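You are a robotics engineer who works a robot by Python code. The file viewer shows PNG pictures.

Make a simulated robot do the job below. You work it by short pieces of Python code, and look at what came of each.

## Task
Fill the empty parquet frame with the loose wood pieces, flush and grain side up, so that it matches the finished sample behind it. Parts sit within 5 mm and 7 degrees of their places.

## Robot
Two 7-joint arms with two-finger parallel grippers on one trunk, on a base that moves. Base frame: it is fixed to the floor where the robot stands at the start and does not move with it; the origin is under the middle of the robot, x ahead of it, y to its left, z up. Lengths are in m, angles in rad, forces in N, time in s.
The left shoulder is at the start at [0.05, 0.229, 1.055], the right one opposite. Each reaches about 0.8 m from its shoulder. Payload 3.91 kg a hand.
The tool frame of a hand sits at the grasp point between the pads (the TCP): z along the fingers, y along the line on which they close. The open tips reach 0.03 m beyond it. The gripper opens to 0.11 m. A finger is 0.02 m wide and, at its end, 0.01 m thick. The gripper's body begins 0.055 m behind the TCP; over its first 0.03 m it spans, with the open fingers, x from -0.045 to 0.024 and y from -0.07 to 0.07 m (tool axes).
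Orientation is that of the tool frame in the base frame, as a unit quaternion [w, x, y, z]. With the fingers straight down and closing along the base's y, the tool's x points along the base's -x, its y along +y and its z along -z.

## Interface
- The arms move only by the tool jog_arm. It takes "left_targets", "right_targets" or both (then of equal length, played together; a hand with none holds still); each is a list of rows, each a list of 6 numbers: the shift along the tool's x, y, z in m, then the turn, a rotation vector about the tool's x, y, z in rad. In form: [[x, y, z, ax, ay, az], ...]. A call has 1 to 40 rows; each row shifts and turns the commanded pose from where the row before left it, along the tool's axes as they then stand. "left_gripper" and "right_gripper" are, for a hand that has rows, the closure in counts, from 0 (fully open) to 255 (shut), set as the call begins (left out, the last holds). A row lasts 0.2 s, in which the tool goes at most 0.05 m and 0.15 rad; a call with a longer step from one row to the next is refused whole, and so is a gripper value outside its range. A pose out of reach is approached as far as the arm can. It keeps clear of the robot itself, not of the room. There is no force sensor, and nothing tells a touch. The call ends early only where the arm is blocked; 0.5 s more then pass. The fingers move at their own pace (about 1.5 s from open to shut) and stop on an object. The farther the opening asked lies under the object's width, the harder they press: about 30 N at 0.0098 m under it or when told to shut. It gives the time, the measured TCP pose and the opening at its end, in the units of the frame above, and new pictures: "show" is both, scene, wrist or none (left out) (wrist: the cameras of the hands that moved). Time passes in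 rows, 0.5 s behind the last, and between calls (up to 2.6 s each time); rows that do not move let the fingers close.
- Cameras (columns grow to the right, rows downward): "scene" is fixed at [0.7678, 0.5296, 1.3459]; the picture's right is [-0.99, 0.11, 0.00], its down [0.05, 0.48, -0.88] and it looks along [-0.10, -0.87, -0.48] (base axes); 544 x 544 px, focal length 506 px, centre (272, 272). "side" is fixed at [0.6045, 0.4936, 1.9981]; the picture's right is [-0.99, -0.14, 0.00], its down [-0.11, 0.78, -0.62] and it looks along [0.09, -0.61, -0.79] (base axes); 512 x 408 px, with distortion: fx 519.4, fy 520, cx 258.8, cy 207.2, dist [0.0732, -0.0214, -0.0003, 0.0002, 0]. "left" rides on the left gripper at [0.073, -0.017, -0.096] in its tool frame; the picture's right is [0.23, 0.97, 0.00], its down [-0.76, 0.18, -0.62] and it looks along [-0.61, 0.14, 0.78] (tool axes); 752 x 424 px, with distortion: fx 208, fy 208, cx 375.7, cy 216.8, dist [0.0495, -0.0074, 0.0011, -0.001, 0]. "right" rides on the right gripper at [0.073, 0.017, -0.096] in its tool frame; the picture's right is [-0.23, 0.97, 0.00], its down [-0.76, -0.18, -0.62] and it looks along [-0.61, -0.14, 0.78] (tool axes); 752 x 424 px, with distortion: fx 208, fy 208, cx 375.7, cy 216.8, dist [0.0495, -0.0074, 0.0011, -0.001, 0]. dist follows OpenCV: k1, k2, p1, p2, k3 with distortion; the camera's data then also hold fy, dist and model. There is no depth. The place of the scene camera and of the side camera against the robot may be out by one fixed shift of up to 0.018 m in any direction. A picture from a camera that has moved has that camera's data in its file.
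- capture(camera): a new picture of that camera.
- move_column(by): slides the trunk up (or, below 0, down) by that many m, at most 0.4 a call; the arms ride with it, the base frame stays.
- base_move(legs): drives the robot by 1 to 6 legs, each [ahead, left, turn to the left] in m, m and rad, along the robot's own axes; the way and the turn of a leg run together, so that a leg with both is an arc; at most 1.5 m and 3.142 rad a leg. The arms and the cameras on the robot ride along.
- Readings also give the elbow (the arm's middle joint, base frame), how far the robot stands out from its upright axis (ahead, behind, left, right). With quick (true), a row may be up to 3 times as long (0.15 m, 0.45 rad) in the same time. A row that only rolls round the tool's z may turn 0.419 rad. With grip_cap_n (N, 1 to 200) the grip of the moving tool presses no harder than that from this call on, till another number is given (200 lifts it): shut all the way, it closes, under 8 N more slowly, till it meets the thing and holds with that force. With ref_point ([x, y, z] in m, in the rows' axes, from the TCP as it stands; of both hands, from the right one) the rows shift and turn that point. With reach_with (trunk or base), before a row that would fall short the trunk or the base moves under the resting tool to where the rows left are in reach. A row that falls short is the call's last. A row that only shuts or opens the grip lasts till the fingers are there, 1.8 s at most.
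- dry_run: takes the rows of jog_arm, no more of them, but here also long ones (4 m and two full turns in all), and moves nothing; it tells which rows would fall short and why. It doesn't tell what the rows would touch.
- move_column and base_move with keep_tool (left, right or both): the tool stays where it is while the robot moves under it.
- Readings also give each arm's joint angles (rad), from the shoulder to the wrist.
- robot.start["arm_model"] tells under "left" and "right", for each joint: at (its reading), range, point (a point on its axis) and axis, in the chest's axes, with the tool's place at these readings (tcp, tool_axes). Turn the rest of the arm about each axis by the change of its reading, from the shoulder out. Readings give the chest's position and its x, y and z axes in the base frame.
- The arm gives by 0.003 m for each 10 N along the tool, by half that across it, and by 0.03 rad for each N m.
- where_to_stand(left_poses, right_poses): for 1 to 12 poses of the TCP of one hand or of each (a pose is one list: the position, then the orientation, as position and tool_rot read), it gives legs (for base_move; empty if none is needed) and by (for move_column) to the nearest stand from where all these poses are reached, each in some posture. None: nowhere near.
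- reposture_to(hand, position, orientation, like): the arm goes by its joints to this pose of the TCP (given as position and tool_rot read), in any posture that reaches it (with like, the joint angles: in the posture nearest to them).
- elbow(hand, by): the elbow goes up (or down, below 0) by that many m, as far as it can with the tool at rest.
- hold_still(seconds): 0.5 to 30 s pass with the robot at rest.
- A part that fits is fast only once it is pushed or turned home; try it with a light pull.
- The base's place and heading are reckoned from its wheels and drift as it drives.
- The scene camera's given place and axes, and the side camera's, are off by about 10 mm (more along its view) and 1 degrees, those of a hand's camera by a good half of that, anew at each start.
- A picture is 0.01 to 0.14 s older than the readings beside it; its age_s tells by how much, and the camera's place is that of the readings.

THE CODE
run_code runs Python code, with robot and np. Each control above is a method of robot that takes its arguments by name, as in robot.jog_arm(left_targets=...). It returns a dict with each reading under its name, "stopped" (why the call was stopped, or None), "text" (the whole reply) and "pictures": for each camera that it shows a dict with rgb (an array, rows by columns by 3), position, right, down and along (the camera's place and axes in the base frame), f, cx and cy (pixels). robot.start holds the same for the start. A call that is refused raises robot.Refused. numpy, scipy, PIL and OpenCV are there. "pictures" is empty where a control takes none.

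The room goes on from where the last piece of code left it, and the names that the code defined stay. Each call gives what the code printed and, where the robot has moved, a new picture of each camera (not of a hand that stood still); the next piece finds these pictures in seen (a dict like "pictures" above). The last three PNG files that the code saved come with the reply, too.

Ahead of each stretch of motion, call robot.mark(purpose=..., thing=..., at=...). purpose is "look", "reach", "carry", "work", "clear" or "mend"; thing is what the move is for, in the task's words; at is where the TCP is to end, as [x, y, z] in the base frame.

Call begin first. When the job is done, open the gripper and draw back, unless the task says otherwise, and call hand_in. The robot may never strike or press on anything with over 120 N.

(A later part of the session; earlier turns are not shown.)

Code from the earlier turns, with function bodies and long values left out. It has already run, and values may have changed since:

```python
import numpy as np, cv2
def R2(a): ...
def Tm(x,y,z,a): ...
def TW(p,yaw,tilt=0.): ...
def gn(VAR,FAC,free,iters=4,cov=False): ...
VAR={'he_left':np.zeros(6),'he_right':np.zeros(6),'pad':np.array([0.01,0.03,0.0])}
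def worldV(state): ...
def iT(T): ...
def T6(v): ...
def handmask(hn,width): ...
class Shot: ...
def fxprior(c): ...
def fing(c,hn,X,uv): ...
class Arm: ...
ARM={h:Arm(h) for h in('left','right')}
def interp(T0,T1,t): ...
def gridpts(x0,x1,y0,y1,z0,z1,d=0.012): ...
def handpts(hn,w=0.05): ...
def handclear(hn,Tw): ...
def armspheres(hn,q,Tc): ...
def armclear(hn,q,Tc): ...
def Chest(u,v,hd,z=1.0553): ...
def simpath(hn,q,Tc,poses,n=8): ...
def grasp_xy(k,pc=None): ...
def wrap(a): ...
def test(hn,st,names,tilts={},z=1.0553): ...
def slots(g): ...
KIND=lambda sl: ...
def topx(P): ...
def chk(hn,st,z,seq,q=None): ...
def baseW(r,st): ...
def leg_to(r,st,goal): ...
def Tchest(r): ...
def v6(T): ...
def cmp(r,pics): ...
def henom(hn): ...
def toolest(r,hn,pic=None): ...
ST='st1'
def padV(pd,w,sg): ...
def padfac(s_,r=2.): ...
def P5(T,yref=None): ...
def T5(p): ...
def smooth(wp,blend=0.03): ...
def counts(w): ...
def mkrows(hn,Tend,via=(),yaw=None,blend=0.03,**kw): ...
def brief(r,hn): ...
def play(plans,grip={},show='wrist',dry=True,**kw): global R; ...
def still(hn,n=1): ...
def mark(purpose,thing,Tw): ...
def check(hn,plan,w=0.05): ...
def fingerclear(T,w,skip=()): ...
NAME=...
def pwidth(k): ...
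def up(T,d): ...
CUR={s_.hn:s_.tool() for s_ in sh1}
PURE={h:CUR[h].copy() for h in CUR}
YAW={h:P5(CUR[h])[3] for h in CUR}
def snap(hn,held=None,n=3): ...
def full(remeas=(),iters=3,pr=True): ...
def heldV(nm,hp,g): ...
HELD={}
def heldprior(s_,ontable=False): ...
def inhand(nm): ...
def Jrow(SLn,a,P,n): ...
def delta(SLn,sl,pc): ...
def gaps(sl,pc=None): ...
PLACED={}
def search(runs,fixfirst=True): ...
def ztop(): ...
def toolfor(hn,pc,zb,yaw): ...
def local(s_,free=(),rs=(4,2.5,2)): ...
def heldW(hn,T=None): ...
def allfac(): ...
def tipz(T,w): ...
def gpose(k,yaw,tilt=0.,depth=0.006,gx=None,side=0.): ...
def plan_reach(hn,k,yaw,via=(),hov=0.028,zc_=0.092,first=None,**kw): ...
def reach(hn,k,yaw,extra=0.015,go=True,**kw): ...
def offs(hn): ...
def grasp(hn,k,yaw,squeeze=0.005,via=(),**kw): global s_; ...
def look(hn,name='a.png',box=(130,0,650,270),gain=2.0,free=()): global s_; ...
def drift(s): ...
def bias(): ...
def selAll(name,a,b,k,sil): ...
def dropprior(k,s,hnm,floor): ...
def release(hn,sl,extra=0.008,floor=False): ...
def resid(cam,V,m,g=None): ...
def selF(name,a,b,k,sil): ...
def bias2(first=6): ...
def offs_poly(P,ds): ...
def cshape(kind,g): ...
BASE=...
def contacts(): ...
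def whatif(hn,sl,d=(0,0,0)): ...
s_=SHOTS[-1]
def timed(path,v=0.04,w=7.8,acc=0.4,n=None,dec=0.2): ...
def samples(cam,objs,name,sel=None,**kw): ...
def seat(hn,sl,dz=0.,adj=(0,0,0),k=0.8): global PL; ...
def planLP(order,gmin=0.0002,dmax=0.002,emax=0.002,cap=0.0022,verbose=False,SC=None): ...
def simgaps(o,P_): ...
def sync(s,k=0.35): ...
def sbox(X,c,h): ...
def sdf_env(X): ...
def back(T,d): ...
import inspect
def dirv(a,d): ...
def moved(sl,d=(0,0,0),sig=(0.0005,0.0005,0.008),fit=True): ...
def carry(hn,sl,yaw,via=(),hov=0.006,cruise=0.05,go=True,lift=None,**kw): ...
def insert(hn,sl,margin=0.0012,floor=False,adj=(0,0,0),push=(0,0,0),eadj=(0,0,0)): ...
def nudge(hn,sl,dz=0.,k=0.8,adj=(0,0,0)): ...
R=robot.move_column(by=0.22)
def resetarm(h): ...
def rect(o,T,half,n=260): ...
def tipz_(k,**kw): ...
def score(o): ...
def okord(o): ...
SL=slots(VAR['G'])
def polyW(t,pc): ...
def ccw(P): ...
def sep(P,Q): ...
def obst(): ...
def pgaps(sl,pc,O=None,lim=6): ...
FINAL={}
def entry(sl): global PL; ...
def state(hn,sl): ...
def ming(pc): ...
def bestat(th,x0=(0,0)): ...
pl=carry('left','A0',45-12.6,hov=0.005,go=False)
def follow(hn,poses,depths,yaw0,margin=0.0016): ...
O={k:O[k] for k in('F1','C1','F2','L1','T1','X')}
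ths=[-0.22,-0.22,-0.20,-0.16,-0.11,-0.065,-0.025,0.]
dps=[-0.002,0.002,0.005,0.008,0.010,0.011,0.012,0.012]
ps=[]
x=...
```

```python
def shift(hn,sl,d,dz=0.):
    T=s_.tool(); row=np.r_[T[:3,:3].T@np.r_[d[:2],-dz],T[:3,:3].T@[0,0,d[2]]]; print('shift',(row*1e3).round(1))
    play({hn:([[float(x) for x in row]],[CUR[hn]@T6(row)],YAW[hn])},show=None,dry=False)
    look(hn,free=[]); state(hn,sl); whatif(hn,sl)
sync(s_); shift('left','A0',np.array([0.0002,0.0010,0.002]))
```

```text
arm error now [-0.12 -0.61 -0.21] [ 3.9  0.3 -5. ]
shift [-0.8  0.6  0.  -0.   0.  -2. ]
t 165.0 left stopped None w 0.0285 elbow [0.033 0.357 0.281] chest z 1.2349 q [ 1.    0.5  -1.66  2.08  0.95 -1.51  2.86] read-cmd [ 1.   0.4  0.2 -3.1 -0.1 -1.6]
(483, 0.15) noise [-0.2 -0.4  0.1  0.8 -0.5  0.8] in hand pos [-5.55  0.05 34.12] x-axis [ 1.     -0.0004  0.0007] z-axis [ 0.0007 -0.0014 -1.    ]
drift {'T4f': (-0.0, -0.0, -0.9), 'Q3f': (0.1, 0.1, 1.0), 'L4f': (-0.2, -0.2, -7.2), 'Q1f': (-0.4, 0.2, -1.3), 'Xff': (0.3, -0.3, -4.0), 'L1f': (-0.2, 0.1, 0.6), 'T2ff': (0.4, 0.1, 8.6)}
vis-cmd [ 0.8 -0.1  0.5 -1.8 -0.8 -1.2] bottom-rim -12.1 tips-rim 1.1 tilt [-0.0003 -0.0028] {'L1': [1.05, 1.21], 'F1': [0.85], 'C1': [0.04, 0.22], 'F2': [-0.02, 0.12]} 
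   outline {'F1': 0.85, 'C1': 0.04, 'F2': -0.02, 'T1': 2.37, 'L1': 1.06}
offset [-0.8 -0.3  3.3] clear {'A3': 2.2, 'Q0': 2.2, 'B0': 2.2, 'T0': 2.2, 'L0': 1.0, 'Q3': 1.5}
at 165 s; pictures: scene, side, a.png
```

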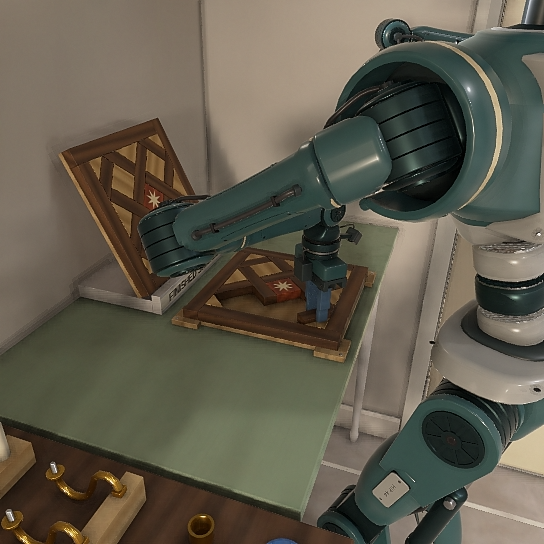

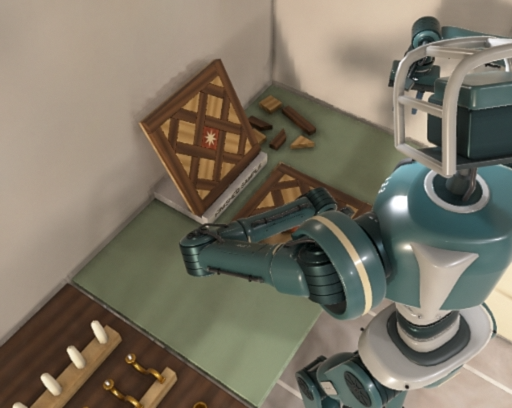

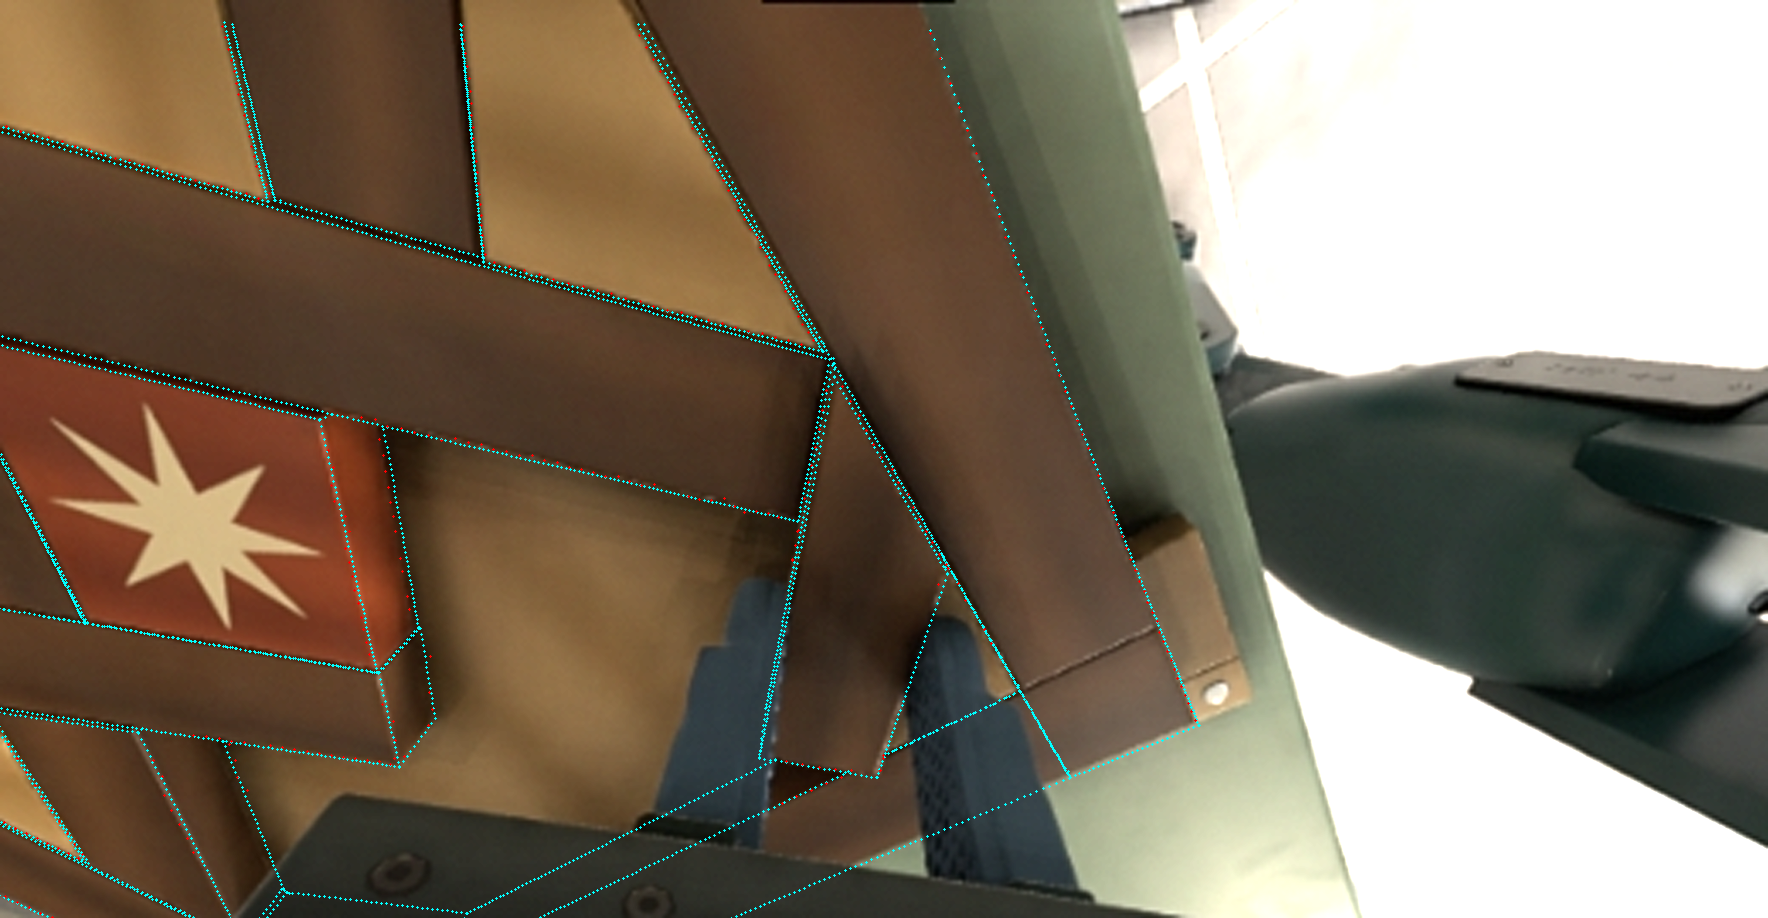

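```python
sync(s_); release('left','A0',0.008); print(pgaps('A0',VAR[PLACED['A0']]))
print(R['text'])
print({k:v for k,v in robot.start.items() if k not in('pictures','arm_model','text')})
print(robot.start['text'][:1500])
```

```text
arm error now [-0.44 -0.6  -0.4 ] [1.4 0.8 1. ]
t 165.6 left stopped None w 0.0372 elbow [0.033 0.357 0.281] chest z 1.2349 q [ 1.    0.5  -1.66  2.08  0.95 -1.51  2.86] read-cmd [ 0.7  0.5 -0.  -2.9  0.3 -1.3]
(490, 0.15) noise [-0.1 -0.4  0.1  0.8 -0.7  0.5] 
drift {'T4f': (0.0, 0.0, -0.4), 'Q3f': (0.0, 0.1, 0.4), 'L4f': (-0.1, -0.1, -2.4), 'Q1f': (-0.4, 0.2, -1.7), 'Xff': (0.3, -0.3, -2.8), 'L1f': (-0.0, 0.1, 2.2), 'T2ff': (0.4, 0.1, 8.1), 'S3f': (0.1, -0.0, -1.5)}
moved [ 0.7 -0.2 -0.3] {'L1': [0.45, 0.6], 'F1': [1.01], 'C1': [0.67, 0.83], 'F2': [0.7, 0.83]}
arm error now [-0.42 -0.44 -0.29] [1.2 0.8 1.1]
{'F1': 1.01, 'C1': 0.67, 'F2': 0.7, 'T1': 2.06, 'L1': 0.46}
time_s: 165.6
left_position: [0.5824, -0.2674, 0.8612]
left_tool_rot: [0.0, -0.166, 0.986, 0.001]
left_width: 0.0372
left_joint angles: [0.997, 0.503, -1.66, 2.079, 0.953, -1.511, 2.861]
left_elbow: [0.8178, -0.0824, 1.0807]
right_position: [0.392, -0.5805, 1.1103]
right_tool_rot: [0.0, 0.743, 0.669, -0.001]
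right_width: 0.0361
right_joint angles: [1.688, 1.093, -1.497, 1.953, -1.456, 1.714, -1.503]
right_elbow: [0.0978, -0.5495, 1.2561]
left joints allow a turn about the tool's z of: [6.283, -0.698]
trunk travel left (down, up): [-0.455, 0.048]
robot x, y, heading: [0.3586, -0.0786, -0.906]
stands out: [0.472, 0.295, 0.418, 0.559]
chest position: [0.3585, -0.0798, 1.2349]
chest axes: [[0.6159, -0.7878, 0.0], [0.7878, 0.6159, 0.0], [0.0, 0.0, 1.0]]
{'stopped': None, 'time_s': 0.0, 'left_position': [0.4372, 0.1878, 1.0515], 'left_tool_rot': [0.0, 0.0, 1.0, 0.0], 'left_width': 0.1102, 'left_joint angles': [1.766, 0.705, -1.227, 1.705, 1.801, -2.011, 1.079], 'left_elbow': [0.2928, 0.4133, 1.1096], 'right_position': [0.3255, -0.1334, 1.0469], 'right_tool_rot': [0.0, 0.0, 1.0, 0.0], 'right_width': 0.1102, 'right_joint angles': [1.714, 0.646, -1.07, 2.079, -1.152, 2.011, -1.585], 'right_elbow': [0.3038, -0.4008, 1.1004], 'trunk travel left (down, up)': [-0.275, 0.228], 'robot x, y, heading': [-0.003, -0.0016, 0.001], 'stands out': [0.483, 0.295, 0.485, 0.471], 'chest position': [0.0002, -0.0003, 1.0553], 'chest axes': [[1.0, 0.0, 0.0], [0.0, 1.0, 0.0], [0.0, 0.0, 1.0]]}
time_s: 0.0
left_position: [0.4372, 0.1878, 1.0515]
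left_tool_rot: [0.0, 0.0, 1.0, 0.0]
left_width: 0.1102
left_joint angles: [1.766, 0.705, -1.227, 1.705, 1.801, -2.011, 1.079]
left_elbow: [0.2928, 0.4133, 1.1096]
right_position: [0.3255, -0.1334, 1.0469]
right_tool_rot: [0.0, 0.0, 1.0, 0.0]
right_width: 0.1102
right_joint angles: [1.714, 0.646, -1.07, 2.079, -1.152, 2.011, -1.585]
right_elbow: [0.3038, -0.4008, 1.1004]
trunk travel left (down, up): [-0.275, 0.228]
robot x, y, heading: [-0.003, -0.0016, 0.001]
stands out: [0.483, 0.295, 0.485, 0.471]
chest position: [0.0002, -0.0003, 1.0553]
chest axes: [[1.0, 0.0, 0.0], [0.0, 1.0, 0.0], [0.0, 0.0, 1.0]]
at 166 s; pictures: scene, left, side, b.png
```

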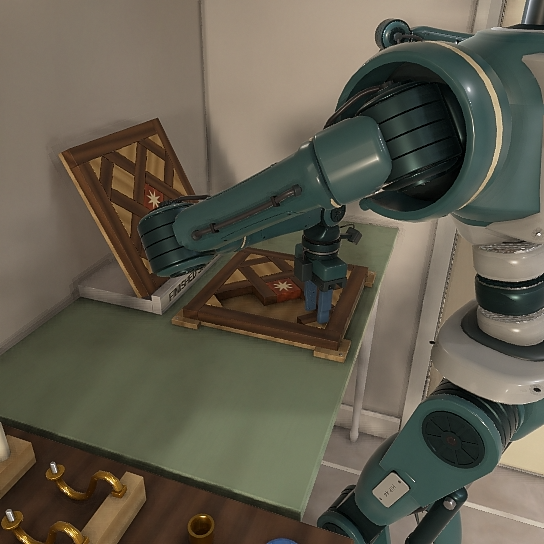

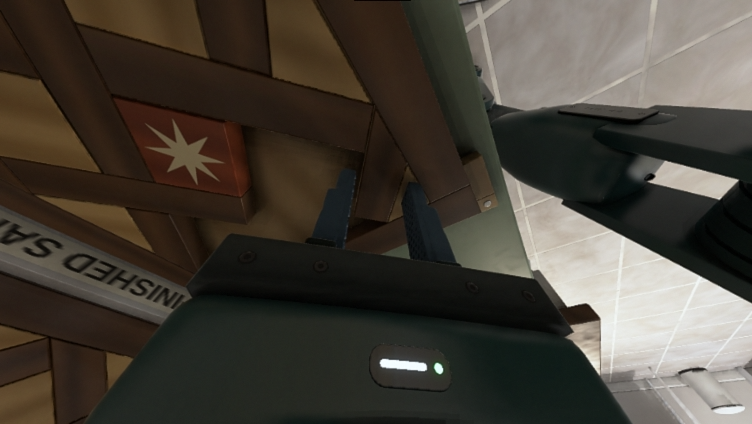

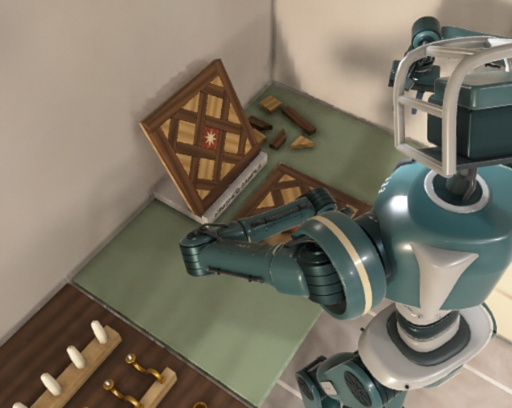

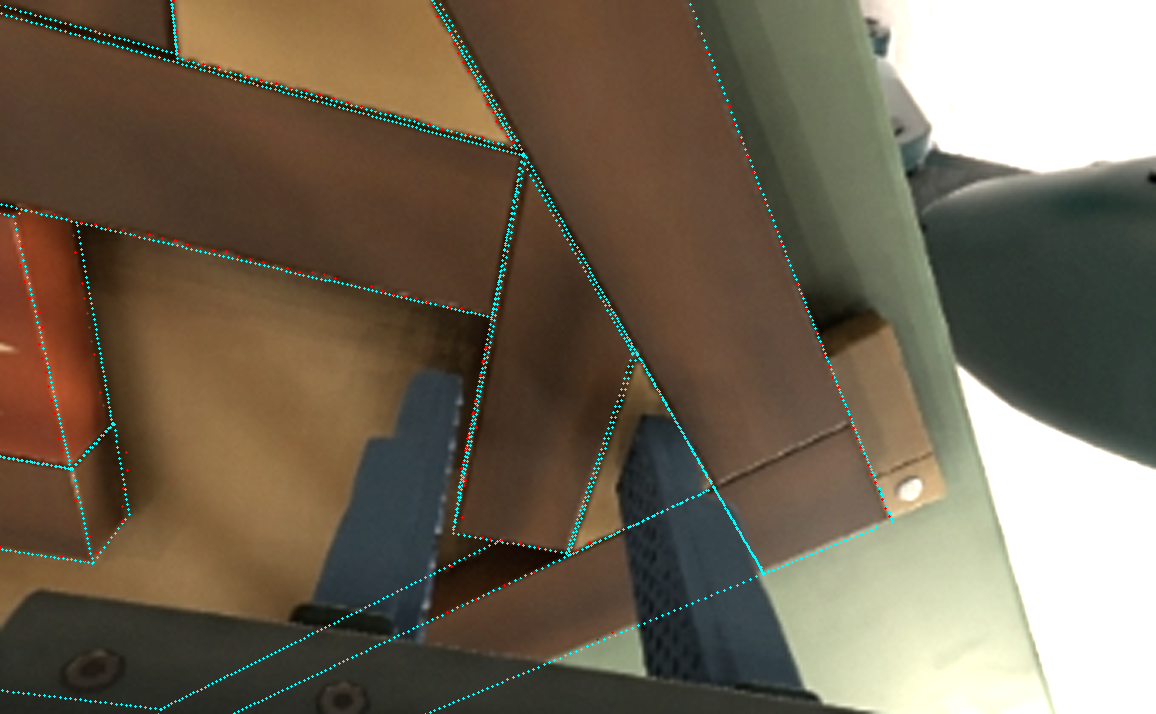

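```python
sd=full([],pr=False)
H=handpts('right',0.07); print(H.shape,H.min(0).round(3),H.max(0).round(3))
for zlo,zhi in((-0.06,0.04),(-0.09,-0.055),(-0.12,-0.09),(-0.16,-0.12),(-0.2,-0.16),(-0.3,-0.2)):
    m=(H[:,2]>=zlo)&(H[:,2]<=zhi)
    if m.any(): print(zlo,zhi,H[m].min(0)[:2].round(3),H[m].max(0)[:2].round(3))
def hc(T,w): 
    X=handpts('right',w)@T[:3,:3].T+T[:3,3]; return sdf_env(X).min(1)[:4].round(3)
for k,y,tls,sides in(('Q4',-9,(0,15,25),(0,-0.012)),('Q4',81,(0,10,15,20),(0,)),('S5',-2,(0,10,15),(0,)),('Q2',-11,(0,10,15),(0,)),('S6',-90,(0,),(0,)),('L3',-198,(0,),(0,)),('T3',-139,(0,),(0,))):
    for tl in tls:
        for sd_ in sides:
            T,_=gpose(k,y,tilt=tl,side=sd_); w=pwidth(k)+0.015+2*abs(sd_); print(k,y,tl,sd_,hc(T,w),hc(up(T,0.03),w),hc(up(T,0.05),w),fingerclear(T,w))
```

```text
(434, 3) [-0.047 -0.059 -0.15 ] [0.098 0.059 0.01 ]
-0.06 0.04 [-0.047 -0.059] [0.027 0.059]
-0.09 -0.055 [-0.047 -0.059] [0.098 0.059]
-0.12 -0.09 [-0.047 -0.059] [0.098 0.059]
-0.16 -0.12 [-0.043 -0.043] [0.098 0.043]
Q4 -9 0 0 [ 0.065  0.225 -0.01   0.008] [ 0.065  0.225 -0.008  0.038] [ 0.065  0.225 -0.008  0.058] {'S5': 0.0067, 'Q4': 0.0075, '_stand': 0.0079}
Q4 -9 0 -0.012 [0.066 0.211 0.001 0.008] [0.066 0.211 0.001 0.038] [0.066 0.211 0.001 0.058] {'S5': -0.006, 'Q4': 0.0075, '_stand': 0.0079}
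Q4 -9 15 0 [ 0.089  0.228 -0.011  0.007] [ 0.089  0.228 -0.009  0.037] [ 0.089  0.228 -0.007  0.057] {'S5': 0.0069, 'Q4': 0.0075, '_stand': 0.0073}
Q4 -9 15 -0.012 [ 0.09   0.212 -0.003  0.007] [ 0.09   0.212 -0.002  0.037] [ 0.09   0.212 -0.002  0.057] {'S5': -0.0024, 'Q4': 0.0075, '_stand': 0.0073}
Q4 -9 25 0 [ 0.104  0.231 -0.011  0.006] [ 0.104  0.231 -0.007  0.036] [ 0.104  0.231 -0.006  0.056] {'S5': 0.0074, 'Q4': 0.0075, '_stand': 0.0069}
Q4 -9 25 -0.012 [ 0.104  0.212 -0.004  0.006] [ 0.104  0.212 -0.003  0.036] [ 0.104  0.212 -0.002  0.056] {'S5': -0.0004, 'Q4': 0.0075, '_stand': 0.0069}
Q4 81 0 0 [0.052 0.19  0.003 0.034] [0.052 0.19  0.003 0.044] [0.052 0.19  0.003 0.055] {'Q4': 0.0075}
Q4 81 10 0 [0.054 0.165 0.019 0.039] [0.054 0.165 0.019 0.048] [0.054 0.165 0.02  0.059] {'S6': 0.0099, 'Q4': 0.0075}
Q4 81 15 0 [0.055 0.153 0.027 0.041] [0.055 0.153 0.027 0.05 ] [0.055 0.153 0.029 0.062] {'S6': 0.0097, 'Q4': 0.0075}
Q4 81 20 0 [0.057 0.143 0.036 0.043] [0.057 0.143 0.036 0.052] [0.057 0.143 0.038 0.064] {'S6': 0.0095, 'Q4': 0.0075}
S5 -2 0 0 [0.035 0.164 0.057 0.078] [0.035 0.164 0.057 0.087] [0.035 0.164 0.057 0.097] {'S5': 0.0075, 'Q4': -0.0004}
S5 -2 10 0 [0.051 0.165 0.056 0.078] [0.051 0.165 0.056 0.087] [0.051 0.165 0.056 0.097] {'S5': 0.0075, 'Q4': -0.0004}
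S5 -2 15 0 [0.059 0.165 0.056 0.078] [0.059 0.165 0.056 0.086] [0.059 0.165 0.056 0.097] {'S5': 0.0075, 'Q4': -0.0005}
Q2 -11 0 0 [0.017 0.058 0.157 0.167] [0.017 0.058 0.156 0.172] [0.017 0.058 0.156 0.177] {'Q2': 0.0075}
Q2 -11 10 0 [0.032 0.061 0.152 0.167] [0.032 0.061 0.152 0.171] [0.032 0.061 0.152 0.176] {'Q2': 0.0075}
Q2 -11 15 0 [0.04  0.062 0.15  0.166] [0.04  0.062 0.15  0.17 ] [0.04  0.062 0.15  0.176] {'Q2': 0.0075}
S6 -90 0 0 [0.125 0.204 0.01  0.077] [0.125 0.204 0.023 0.079] [0.125 0.204 0.032 0.086] {'S6': 0.0075, 'Q4': 0.0066}
L3 -198 0 0 [0.093 0.068 0.146 0.152] [0.093 0.068 0.15  0.165] [0.093 0.068 0.153 0.171] {'L3': 0.0075}
T3 -139 0 0 [0.148 0.153 0.068 0.103] [0.148 0.153 0.075 0.107] [0.148 0.153 0.081 0.112] {'T3': 0.0053}
at 166 s; pictures: none, as the robot has not moved
```

```python
SEQ=[('S5',-2,10,'A3',-45),('Q2',-11,10,'Q0',-135),('S6',-90,-10,'B0',-225),('T3',-139,0,'T0',-180),('L3',-198,0,'L0',-135),('Q4',-279,12,'Q3',-225)]
def chk2(st_,z,pr=False):
    hn='right'; Tc=Chest(*st_,z=z); q=np.array(R['right_joint angles']); T=Tc@ARM[hn].fk(q)[0]; y0=P5(T,-8)[3]; p0=T[:3,3]; t0=0; out=[]
    for k,y,tl,sl,y2 in SEQ:
        d=np.radians(y2-y); pcs=np.r_[SL[sl][:2],VAR[k][2]+d]; assert abs(wrap(np.degrees(pcs[2]-SL[sl][2])*{'L':2,'Q':2}.get(k[0],1)))<8,k
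        for nm,xy,yy,zz in((k,grasp_xy(k),y,0.045),(sl,grasp_xy(k,pcs),y2,0.06)):
            mid=np.array([0.15,-0.22]); way=[p0[:2],(p0[:2]+mid)/2,mid,(mid+xy)/2,xy]; ts=[0,0.2,0.5,0.8,1]
            ps=[TW(np.r_[w,0.10],y0*(1-t)+yy*t,t0*(1-t)+tl*t) for w,t in zip(way,ts)]+[TW((*xy,zz),yy,tl)]
            q,e,cl=simpath(hn,q,Tc,ps,3); out.append(np.r_[e,q,cl]); p0=np.r_[xy,zz]; y0=yy; t0=tl
            if pr: print('  ',nm,'yaw %4.0f'%yy,'err %.3f'%e,'q',q.round(2),'arm',cl.round(3))
    o=np.array(out); print(st_,z,'err %.3f'%o[:,0].max(),'j7 %.2f %.2f'%(o[:,7].min(),o[:,7].max()),'j4 %.2f %.2f'%(o[:,4].min(),o[:,4].max()),'j6 %.2f'%o[:,6].max(),'arm',o[:,8:].min(0).round(3))
for v in(0.05,0.08,0.11):
    for hd in(30,36,44):
        for z in(1.13,1.17): chk2((-0.38,v,hd),z)
```

```text
(-0.38, 0.05, 30) 1.13 err 0.005 j7 -3.00 2.87 j4 0.70 2.28 j6 1.77 arm [0.045 0.011 0.042 0.161 0.143]
(-0.38, 0.05, 30) 1.17 err 0.010 j7 -3.00 2.78 j4 0.67 2.23 j6 1.82 arm [0.047 0.018 0.042 0.161 0.131]
(-0.38, 0.05, 36) 1.13 err 0.005 j7 -3.00 2.86 j4 0.78 2.37 j6 1.93 arm [0.045 0.025 0.042 0.13  0.072]
(-0.38, 0.05, 36) 1.17 err 0.032 j7 -3.00 3.00 j4 0.74 2.31 j6 1.91 arm [0.046 0.029 0.042 0.155 0.075]
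(-0.38, 0.05, 44) 1.13 err 0.018 j7 -3.00 2.96 j4 0.87 2.48 j6 1.87 arm [0.047 0.042 0.042 0.131 0.106]
(-0.38, 0.05, 44) 1.17 err 0.015 j7 -3.00 2.98 j4 0.86 2.42 j6 1.71 arm [0.048 0.047 0.042 0.161 0.129]
(-0.38, 0.08, 30) 1.13 err 0.020 j7 -3.00 2.86 j4 0.72 2.36 j6 1.75 arm [0.056 0.036 0.042 0.161 0.146]
(-0.38, 0.08, 30) 1.17 err 0.024 j7 -3.00 2.76 j4 0.69 2.30 j6 1.81 arm [0.057 0.043 0.042 0.161 0.133]
(-0.38, 0.08, 36) 1.13 err 0.020 j7 -3.00 3.00 j4 0.79 2.44 j6 1.92 arm [0.055 0.049 0.042 0.141 0.075]
(-0.38, 0.08, 36) 1.17 err 0.098 j7 -3.00 1.37 j4 0.75 2.38 j6 1.46 arm [0.056 0.053 0.042 0.139 0.126]
(-0.38, 0.08, 44) 1.13 err 0.027 j7 -3.00 2.88 j4 0.86 2.51 j6 1.94 arm [0.055 0.069 0.042 0.123 0.063]
(-0.38, 0.08, 44) 1.17 err 0.033 j7 -3.00 2.99 j4 0.85 2.49 j6 1.63 arm [0.053 0.073 0.042 0.161 0.141]
(-0.38, 0.11, 30) 1.13 err 0.035 j7 -3.00 2.84 j4 0.73 2.43 j6 1.73 arm [0.06  0.062 0.042 0.161 0.146]
(-0.38, 0.11, 30) 1.17 err 0.040 j7 -3.00 2.73 j4 0.69 2.37 j6 1.80 arm [0.06  0.069 0.042 0.161 0.137]
(-0.38, 0.11, 36) 1.13 err 0.040 j7 -3.00 3.00 j4 0.76 2.51 j6 1.93 arm [0.06  0.077 0.041 0.154 0.075]
(-0.38, 0.11, 36) 1.17 err 0.138 j7 -3.00 1.41 j4 0.74 2.45 j6 1.12 arm [0.06  0.079 0.042 0.125 0.113]
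(-0.38, 0.11, 44) 1.13 err 0.045 j7 -3.00 3.00 j4 0.85 2.51 j6 1.77 arm [0.062 0.079 0.042 0.153 0.066]
(-0.38, 0.11, 44) 1.17 err 0.048 j7 -3.00 2.80 j4 0.82 2.51 j6 1.81 arm [0.06  0.079 0.042 0.154 0.097]
at 166 s; pictures: none, as the robot has not moved
```

```python
chk2((-0.38,0.05,36),1.13,True); chk2((-0.38,0.07,36),1.10,True); chk2((-0.38,0.07,32),1.07,True)
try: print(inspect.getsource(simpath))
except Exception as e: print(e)
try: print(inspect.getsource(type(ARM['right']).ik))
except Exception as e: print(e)
```

```text
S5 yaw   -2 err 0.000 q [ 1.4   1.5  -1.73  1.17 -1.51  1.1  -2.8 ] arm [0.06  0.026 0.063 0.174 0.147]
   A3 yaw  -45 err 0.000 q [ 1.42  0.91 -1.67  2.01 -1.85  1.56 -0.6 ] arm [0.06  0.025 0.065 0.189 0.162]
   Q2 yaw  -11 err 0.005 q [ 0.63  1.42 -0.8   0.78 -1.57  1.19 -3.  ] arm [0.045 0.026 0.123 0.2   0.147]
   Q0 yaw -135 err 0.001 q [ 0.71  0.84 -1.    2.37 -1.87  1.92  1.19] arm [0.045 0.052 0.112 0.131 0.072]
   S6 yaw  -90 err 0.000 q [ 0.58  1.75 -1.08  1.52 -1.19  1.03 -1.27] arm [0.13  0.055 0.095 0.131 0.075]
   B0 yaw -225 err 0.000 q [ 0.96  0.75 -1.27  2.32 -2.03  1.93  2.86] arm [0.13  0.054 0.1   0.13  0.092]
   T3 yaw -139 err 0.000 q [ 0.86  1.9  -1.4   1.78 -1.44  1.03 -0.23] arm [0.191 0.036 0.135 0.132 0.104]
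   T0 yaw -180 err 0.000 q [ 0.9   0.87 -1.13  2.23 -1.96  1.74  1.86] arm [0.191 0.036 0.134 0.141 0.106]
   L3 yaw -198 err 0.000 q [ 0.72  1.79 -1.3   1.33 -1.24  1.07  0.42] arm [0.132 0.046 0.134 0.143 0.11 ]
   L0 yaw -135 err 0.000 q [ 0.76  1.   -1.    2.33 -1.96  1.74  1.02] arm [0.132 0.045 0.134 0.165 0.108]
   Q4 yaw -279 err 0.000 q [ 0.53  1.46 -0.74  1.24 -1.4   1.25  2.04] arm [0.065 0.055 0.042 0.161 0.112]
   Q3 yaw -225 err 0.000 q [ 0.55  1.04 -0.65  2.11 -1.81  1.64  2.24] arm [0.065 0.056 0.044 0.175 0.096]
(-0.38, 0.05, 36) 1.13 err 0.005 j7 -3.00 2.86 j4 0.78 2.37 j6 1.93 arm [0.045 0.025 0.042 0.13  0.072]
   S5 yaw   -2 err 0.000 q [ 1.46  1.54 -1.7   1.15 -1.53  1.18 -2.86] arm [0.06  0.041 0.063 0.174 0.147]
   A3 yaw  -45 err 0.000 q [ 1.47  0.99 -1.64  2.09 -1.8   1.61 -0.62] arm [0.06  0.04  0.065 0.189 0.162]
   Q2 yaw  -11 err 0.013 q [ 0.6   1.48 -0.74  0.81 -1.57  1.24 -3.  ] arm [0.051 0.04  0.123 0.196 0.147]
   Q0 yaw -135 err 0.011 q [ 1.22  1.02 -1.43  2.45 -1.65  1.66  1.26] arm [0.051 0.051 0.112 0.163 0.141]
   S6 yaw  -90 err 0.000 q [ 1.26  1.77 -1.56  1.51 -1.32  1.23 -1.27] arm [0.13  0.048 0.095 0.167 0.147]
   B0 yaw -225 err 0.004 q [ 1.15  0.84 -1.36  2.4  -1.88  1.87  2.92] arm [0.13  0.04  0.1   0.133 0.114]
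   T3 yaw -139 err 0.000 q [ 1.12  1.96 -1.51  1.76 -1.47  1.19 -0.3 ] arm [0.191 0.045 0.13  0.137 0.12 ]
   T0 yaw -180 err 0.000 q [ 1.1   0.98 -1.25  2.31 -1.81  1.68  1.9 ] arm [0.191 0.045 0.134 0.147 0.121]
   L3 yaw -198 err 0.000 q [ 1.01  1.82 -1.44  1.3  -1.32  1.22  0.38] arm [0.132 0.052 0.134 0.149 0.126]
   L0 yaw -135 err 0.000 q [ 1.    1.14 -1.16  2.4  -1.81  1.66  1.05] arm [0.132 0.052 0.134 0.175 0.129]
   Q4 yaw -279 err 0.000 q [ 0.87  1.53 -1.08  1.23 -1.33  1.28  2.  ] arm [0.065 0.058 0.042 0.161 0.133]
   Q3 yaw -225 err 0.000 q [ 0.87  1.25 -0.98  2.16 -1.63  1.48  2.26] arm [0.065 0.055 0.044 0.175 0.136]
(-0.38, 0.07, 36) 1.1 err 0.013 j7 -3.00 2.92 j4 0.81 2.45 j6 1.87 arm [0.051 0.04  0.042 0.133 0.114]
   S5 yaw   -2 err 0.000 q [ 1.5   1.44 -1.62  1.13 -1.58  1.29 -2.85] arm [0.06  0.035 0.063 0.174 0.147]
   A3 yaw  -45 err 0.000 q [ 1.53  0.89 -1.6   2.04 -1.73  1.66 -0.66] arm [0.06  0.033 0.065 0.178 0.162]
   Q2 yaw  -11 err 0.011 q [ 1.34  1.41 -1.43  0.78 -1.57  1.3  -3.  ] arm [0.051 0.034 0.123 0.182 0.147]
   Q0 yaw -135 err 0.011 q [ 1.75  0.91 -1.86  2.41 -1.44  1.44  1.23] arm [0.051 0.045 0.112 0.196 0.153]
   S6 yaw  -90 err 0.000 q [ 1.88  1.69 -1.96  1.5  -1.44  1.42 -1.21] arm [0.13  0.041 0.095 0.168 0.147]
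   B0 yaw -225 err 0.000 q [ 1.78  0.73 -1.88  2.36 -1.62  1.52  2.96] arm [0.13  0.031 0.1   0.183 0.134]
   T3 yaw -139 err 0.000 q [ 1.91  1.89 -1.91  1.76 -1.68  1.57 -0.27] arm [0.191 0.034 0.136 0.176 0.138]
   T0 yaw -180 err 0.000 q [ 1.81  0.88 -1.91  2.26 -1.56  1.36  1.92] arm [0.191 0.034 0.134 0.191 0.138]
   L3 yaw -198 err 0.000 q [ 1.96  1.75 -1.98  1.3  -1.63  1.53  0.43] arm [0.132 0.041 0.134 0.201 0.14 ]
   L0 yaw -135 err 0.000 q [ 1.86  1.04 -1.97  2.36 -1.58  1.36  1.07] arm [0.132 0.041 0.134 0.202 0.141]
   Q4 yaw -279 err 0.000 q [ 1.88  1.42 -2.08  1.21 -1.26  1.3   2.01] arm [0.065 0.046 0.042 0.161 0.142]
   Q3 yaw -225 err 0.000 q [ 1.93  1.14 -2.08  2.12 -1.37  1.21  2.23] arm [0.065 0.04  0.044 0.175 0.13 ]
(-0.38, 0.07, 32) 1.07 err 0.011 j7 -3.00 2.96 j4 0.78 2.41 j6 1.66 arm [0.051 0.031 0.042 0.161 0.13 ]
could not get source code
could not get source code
at 166 s; pictures: none, as the robot has not moved
```

```python
goal=(-0.38,0.06,36); leg=leg_to(R,ST,goal); print(leg)
Tpark=TW((-0.035,0.09,0.215),30); p0=P5(CUR['left'],YAW['left'])
plL=mkrows('left',Tpark,via=[p0+[0,0,0.05,0,0]],yaw=30,blend=0.03,v=0.04); check('left',plL,0.037); print(robot.dry_run(left_targets=plL[0])['text'])
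B0_=baseW(R,ST); Tc0=iT(Tm(*VAR[ST]))@Tchest(R)
qL,e,_=simpath('left',np.array(R['left_joint angles']),Tc0,plL[1],1); qs={'left':qL,'right':np.array(R['right_joint angles'])}
for t in np.linspace(0,1,7):
    th=leg[2]*t; d=np.array(leg[:2])*t; d=R2(th/2)@d*(np.sin(th/2)/(th/2) if t else 1); B=up(B0_@Tm(d[0],d[1],0,th),-0.10); line='%.2f base %s'%(t,B[:2,3].round(3))
    for h in('left','right'):
        T=B@ARM[h].fk(qs[h])[0]; q,e,cl=simpath(h,qs[h],B,[T],1); el=(B@iT(B0_)@iT(Tm(*VAR[ST]))@np.r_[R[h+'_elbow'],1])[:3]
        line+=' | %s tcp %s arm %s hand %s'%(h[0],T[:3,3].round(2),cl.round(2),handclear(h,T).round(2))
    print(line)
```

```text
[-0.00829709163743902, -0.10180190068098821, 1.0808787893389173]
check left 8 rows; err 0.000 q [ 1.31  0.6  -1.4   2.16  1.4  -1.7   2.51] elbow [0.066 0.371 0.369] arm [0.27  0.527 0.271 0.284 0.18 ] hand [0.39  0.487 0.276 0.253]
every row is in reach
0.00 base [-0.381  0.157] | l tcp [-0.04  0.09  0.12] arm [0.27 0.53 0.25 0.27 0.17] hand [0.39 0.5  0.24 0.21] | r tcp [-0.13 -0.28  0.21] arm [0.48 0.05 0.44 0.45 0.31] hand [0.47 0.17 0.37 0.35]
0.17 base [-0.388  0.142] | l tcp [-0.04  0.14  0.12] arm [0.32 0.58 0.3  0.3  0.17] hand [0.38 0.54 0.23 0.21] | r tcp [-0.06 -0.24  0.21] arm [0.41 0.03 0.37 0.4  0.28] hand [0.41 0.2  0.3  0.28]
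0.33 base [-0.392  0.125] | l tcp [-0.05  0.18  0.12] arm [0.39 0.62 0.31 0.3  0.17] hand [0.39 0.58 0.24 0.22] | r tcp [-0.   -0.19  0.21] arm [0.36 0.04 0.31 0.36 0.26] hand [0.35 0.24 0.24 0.23]
0.50 base [-0.394  0.109] | l tcp [-0.06  0.23  0.12] arm [0.41 0.67 0.33 0.32 0.17] hand [0.41 0.62 0.26 0.24] | r tcp [ 0.05 -0.14  0.21] arm [0.31 0.06 0.27 0.33 0.26] hand [0.3 0.3 0.2 0.2]
0.67 base [-0.392  0.092] | l tcp [-0.09  0.27  0.12] arm [0.44 0.71 0.36 0.35 0.17] hand [0.43 0.66 0.3  0.28] | r tcp [ 0.08 -0.07  0.21] arm [0.27 0.09 0.23 0.32 0.26] hand [0.27 0.36 0.17 0.18]
0.83 base [-0.388  0.075] | l tcp [-0.12  0.3   0.12] arm [0.47 0.74 0.4  0.38 0.18] hand [0.46 0.7  0.34 0.32] | r tcp [0.11 0.   0.21] arm [0.24 0.14 0.21 0.31 0.26] hand [0.25 0.43 0.15 0.17]
1.00 base [-0.38  0.06] | l tcp [-0.16  0.33  0.12] arm [0.51 0.72 0.44 0.42 0.22] hand [0.5  0.73 0.38 0.36] | r tcp [0.12 0.08 0.21] arm [0.23 0.21 0.2  0.27 0.26] hand [0.24 0.51 0.15 0.17]
at 166 s; pictures: scene, side
```

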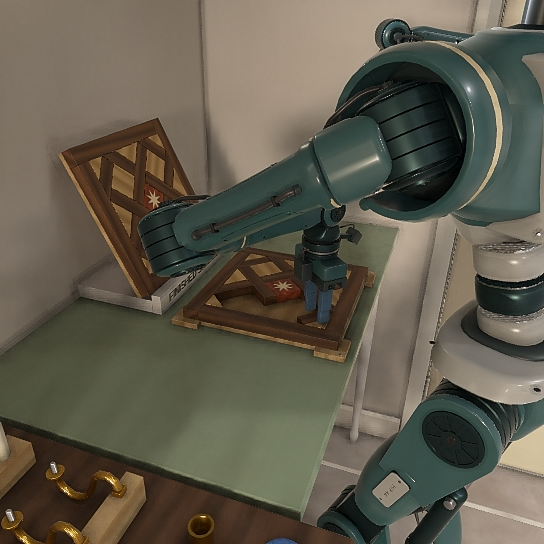

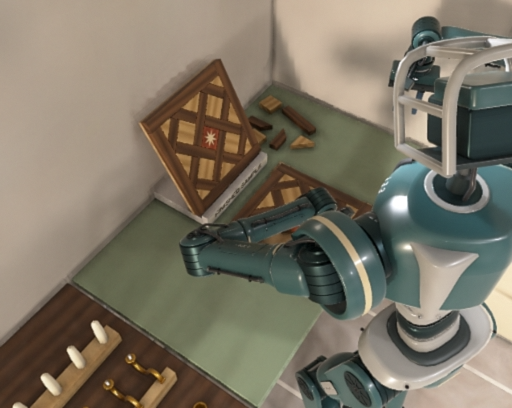

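```python
mark('clear',NAME['S'],Tpark); play({'left':plL},show=None)
Tg,_=gpose('S5',-2,tilt=12); mark('reach',NAME['S'],Tg)
R=robot.move_column(by=-0.10); print(R['stopped'],R['chest position'])
assert R['stopped'] is None
B1=baseW(R,ST)@Tm(0,0,0,0.40); D=iT(B1)@Chest(*goal); th=np.arctan2(D[1,0],D[0,0]); d=R2(-th/2)@D[:2,3]*((th/2)/np.sin(th/2))
legs=[[0.,0.,0.40],[float(d[0]),float(d[1]),float(th)]]; print(legs)
R=robot.base_move(legs=legs); print(R['text']); B_=baseW(R,ST); print(B_[:3,3],np.degrees(np.arctan2(B_[1,0],B_[0,0])))
```

```text
t 167.7 left stopped None w 0.0372 elbow [0.067 0.372 0.369] chest z 1.2335 q [ 1.31  0.6  -1.39  2.16  1.4  -1.71  2.5 ] read-cmd [-0.5 -0.8 -1.  -0.9  1.9 -1. ]
None [0.3587, -0.0793, 1.1364]
[[0.0, 0.0, 0.4], [-0.02764131214270287, -0.09578269442848651, 0.6808787893389172]]
time_s: 172.9
left_position: [0.6346, -0.0159, 0.9153]
left_tool_rot: [-0.002, -0.55, 0.835, -0.001]
left_width: 0.0372
left_joint angles: [1.307, 0.604, -1.401, 2.157, 1.401, -1.702, 2.501]
left_elbow: [0.5442, 0.2693, 1.0681]
right_position: [0.7749, -0.3672, 1.011]
right_tool_rot: [0.0, 0.286, 0.958, 0.0]
right_width: 0.0361
right_joint angles: [1.676, 1.093, -1.484, 1.953, -1.459, 1.721, -1.503]
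right_elbow: [0.6169, -0.6162, 1.1534]
trunk travel left (down, up): [-0.355, 0.148]
robot x, y, heading: [0.3173, -0.1684, 0.191]
stands out: [0.471, 0.295, 0.451, 0.559]
chest position: [0.3166, -0.1681, 1.1357]
chest axes: [[0.9825, 0.1865, 0.0001], [-0.1865, 0.9825, 0.0], [-0.0001, 0.0, 1.0]]
[-0.37950015  0.05950714  0.3362175 ] 36.800120237515564
at 173 s; pictures: scene, right, left, side
```

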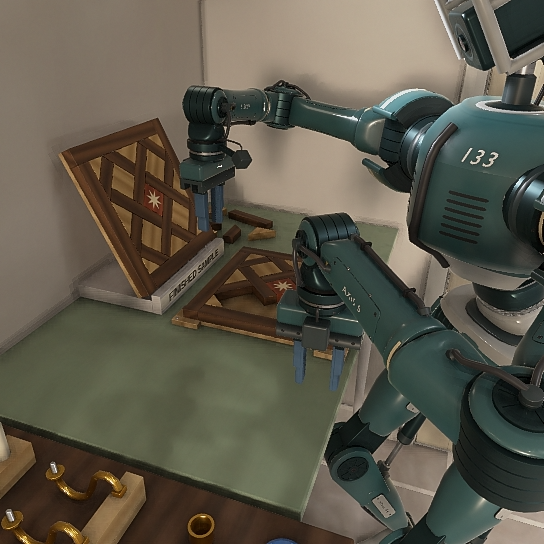

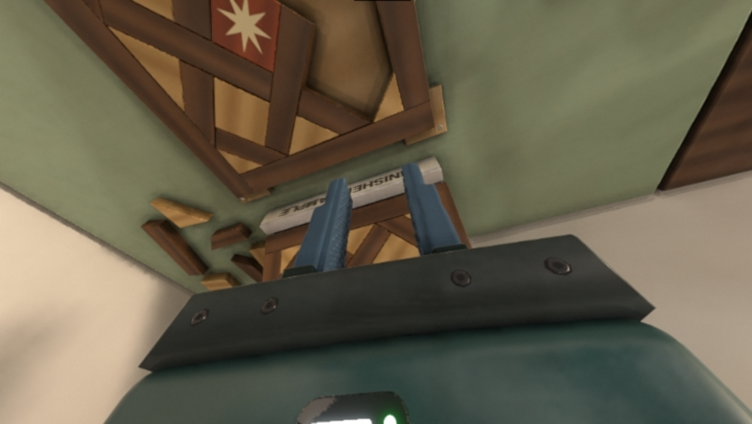

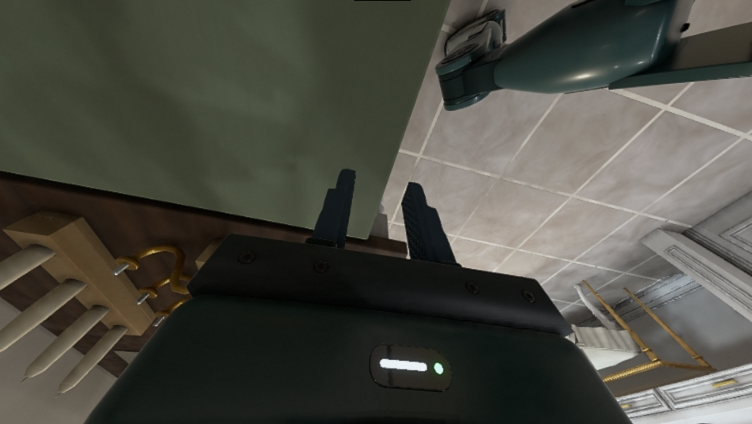

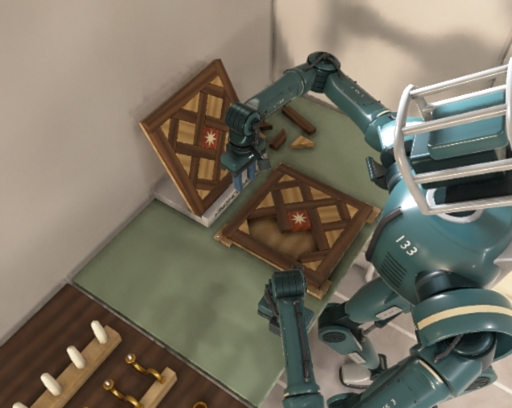

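```python
VAR['st2']=VAR['st1'].copy(); BASE.append((lambda a,b:(b-a)/np.array([0.02,0.02,0.0005,0.03]),['st1','st2'],None)); ST='st2'
for h in('left','right'): YAW[h]+=62; resetarm(h)
s_=snap('right')
for r_ in (8,6,4,3,2,2):
    s_.meas(r_,maxd=0.5); gn(VAR,allfac(),[s_.id,'st2']); print(r_,s_.rms(),((VAR['st2']-VAR['st1'])*1e3).round(1))
s_.show('a.png',(30,0,520,300),3.4,2.0)
```

```text
8 (508, 0.12) [-1.  -1.2  0.  -1. ]
6 (497, 0.11) [-1.  -1.2  0.1 -1.1]
4 (509, 0.11) [-1.  -1.3  0.  -1.1]
3 (482, 0.09) [-1.1 -1.3  0.1 -1.1]
2 (497, 0.1) [-1.1 -1.3  0.1 -1.2]
2 (498, 0.1) [-1.1 -1.3  0.1 -1.2]
at 173 s; pictures: a.png
```

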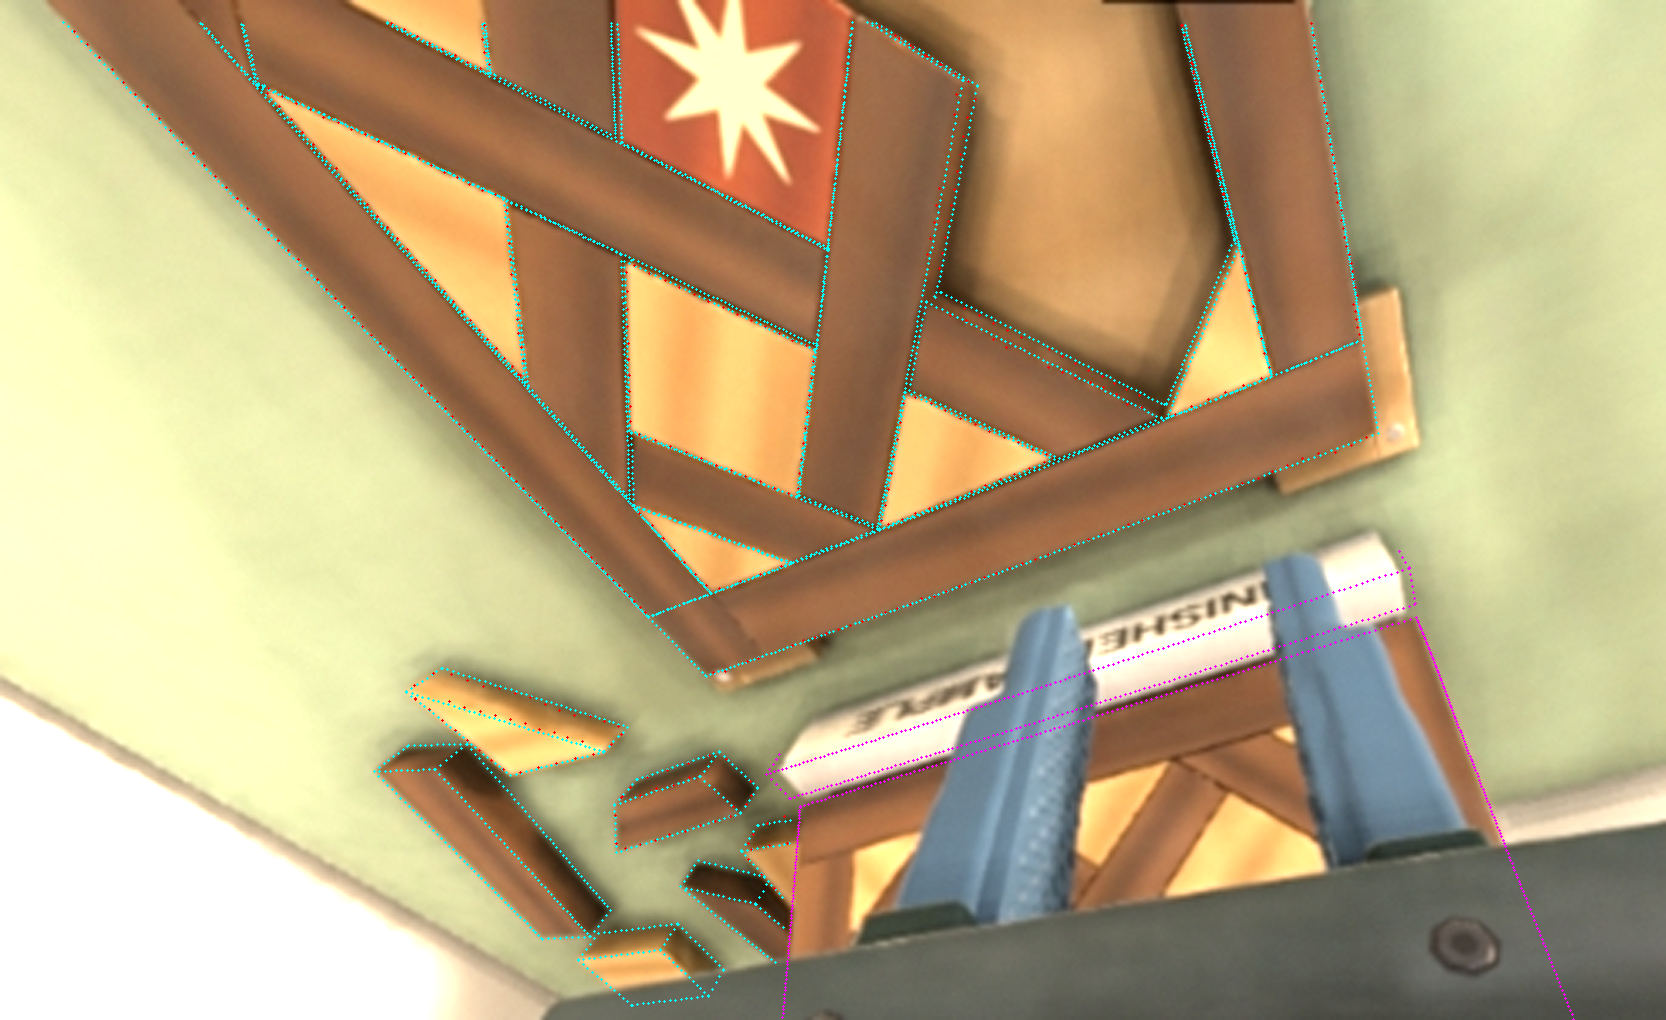

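```python
for h in('left','right'): resetarm(h)
s_.pure=PURE['right'].copy(); print(P5(CUR['right'],YAW['right']),YAW)
kw=dict(tilt=12,depth=0.0075); via=[[0.13,-0.12,0.15,-4,5],[0.20,-0.27,0.105,-2,10]]
pl=reach('right','S5',-2,extra=0.008,go=False,via=via,**kw); print(robot.dry_run(right_targets=pl[0])['text'])
print(np.array([P5(T) for T in pl[1]]).round(3))
```

```text
[ 0.12074716  0.08407651  0.21143701 -7.12879008  0.03161067] {'left': np.float64(92.87218492847109), 'right': np.float64(-7.128790076533676)}
check right 15 rows; err 0.000 q [ 1.52  1.6  -1.79  1.25 -1.55  1.12 -2.81] elbow [-0.007 -0.334  0.331] arm [0.073 0.038 0.07  0.193 0.173] hand [0.054 0.165 0.056 0.074]
fingers {'S5': 0.004, 'Q4': 0.0027}
every row is in reach
[[ 0.121  0.068  0.206 -6.876  0.433]
 [ 0.123  0.035  0.197 -6.372  1.235]
 [ 0.125 -0.007  0.184 -5.741  2.238]
 [ 0.127 -0.048  0.172 -5.11   3.24 ]
 [ 0.129 -0.089  0.159 -4.478  4.243]
 [ 0.135 -0.129  0.147 -3.879  5.333]
 [ 0.152 -0.167  0.136 -3.37   6.579]
 [ 0.17  -0.205  0.124 -2.868  7.834]
 [ 0.187 -0.243  0.113 -2.366  9.089]
 [ 0.217 -0.269  0.103 -1.863 10.267]
 [ 0.257 -0.271  0.099 -1.508 10.97 ]
 [ 0.289 -0.271  0.095 -1.233 11.509]
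 [ 0.311 -0.271  0.09  -1.036 11.894]
 [ 0.317 -0.271  0.078 -0.982 12.   ]
 [ 0.317 -0.271  0.072 -0.981 12.   ]]
at 173 s; pictures: scene, side
```

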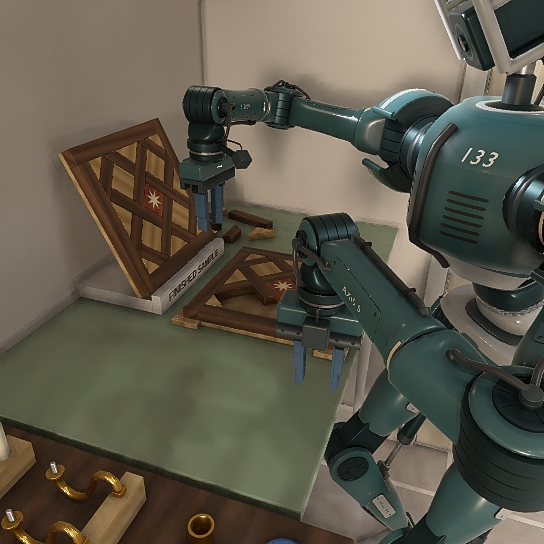

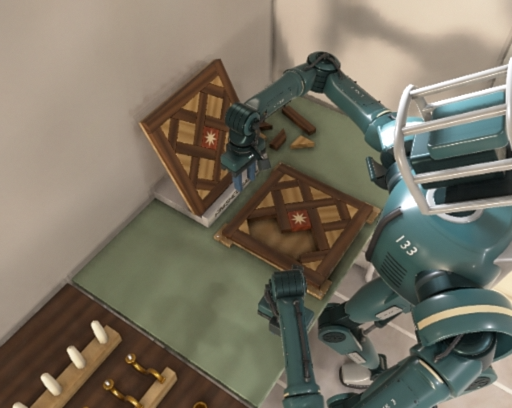

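```python
kw=dict(tilt=12,depth=0.0075,gx=-0.002)
pl=reach('right','S5',-2,extra=0.008,go=False,via=via,**kw); d=robot.dry_run(right_targets=pl[0])['text']; assert 'every row' in d,d
reach('right','S5',-2,extra=0.008,via=via,**kw); look('right',free=['S5','Q4','S6','Q2','L3','T3','st2'])
```

```text
check right 15 rows; err 0.000 q [ 1.52  1.57 -1.79  1.21 -1.54  1.12 -2.83] elbow [-0.    -0.329  0.331] arm [0.065 0.038 0.068 0.195 0.173] hand [0.046 0.164 0.056 0.074]
fingers {'S5': 0.004, 'Q4': 0.0055}
check right 15 rows; err 0.000 q [ 1.52  1.57 -1.79  1.21 -1.54  1.12 -2.83] elbow [-0.    -0.329  0.331] arm [0.065 0.038 0.068 0.195 0.173] hand [0.046 0.164 0.056 0.074]
fingers {'S5': 0.004, 'Q4': 0.0055}
t 176.4 right stopped None w 0.0361 elbow [-0.004 -0.33   0.327] chest z 1.1318 q [ 1.45  1.57 -1.71  1.21 -1.54  1.13 -2.83] read-cmd [-0.3  1.   1.9  1.4  1.  -1. ]
(424, 0.11) noise [ 1.6 -0.2 -0.7  1.3  1.3 -1.7]
at 176 s; pictures: scene, right, side, a.png
```

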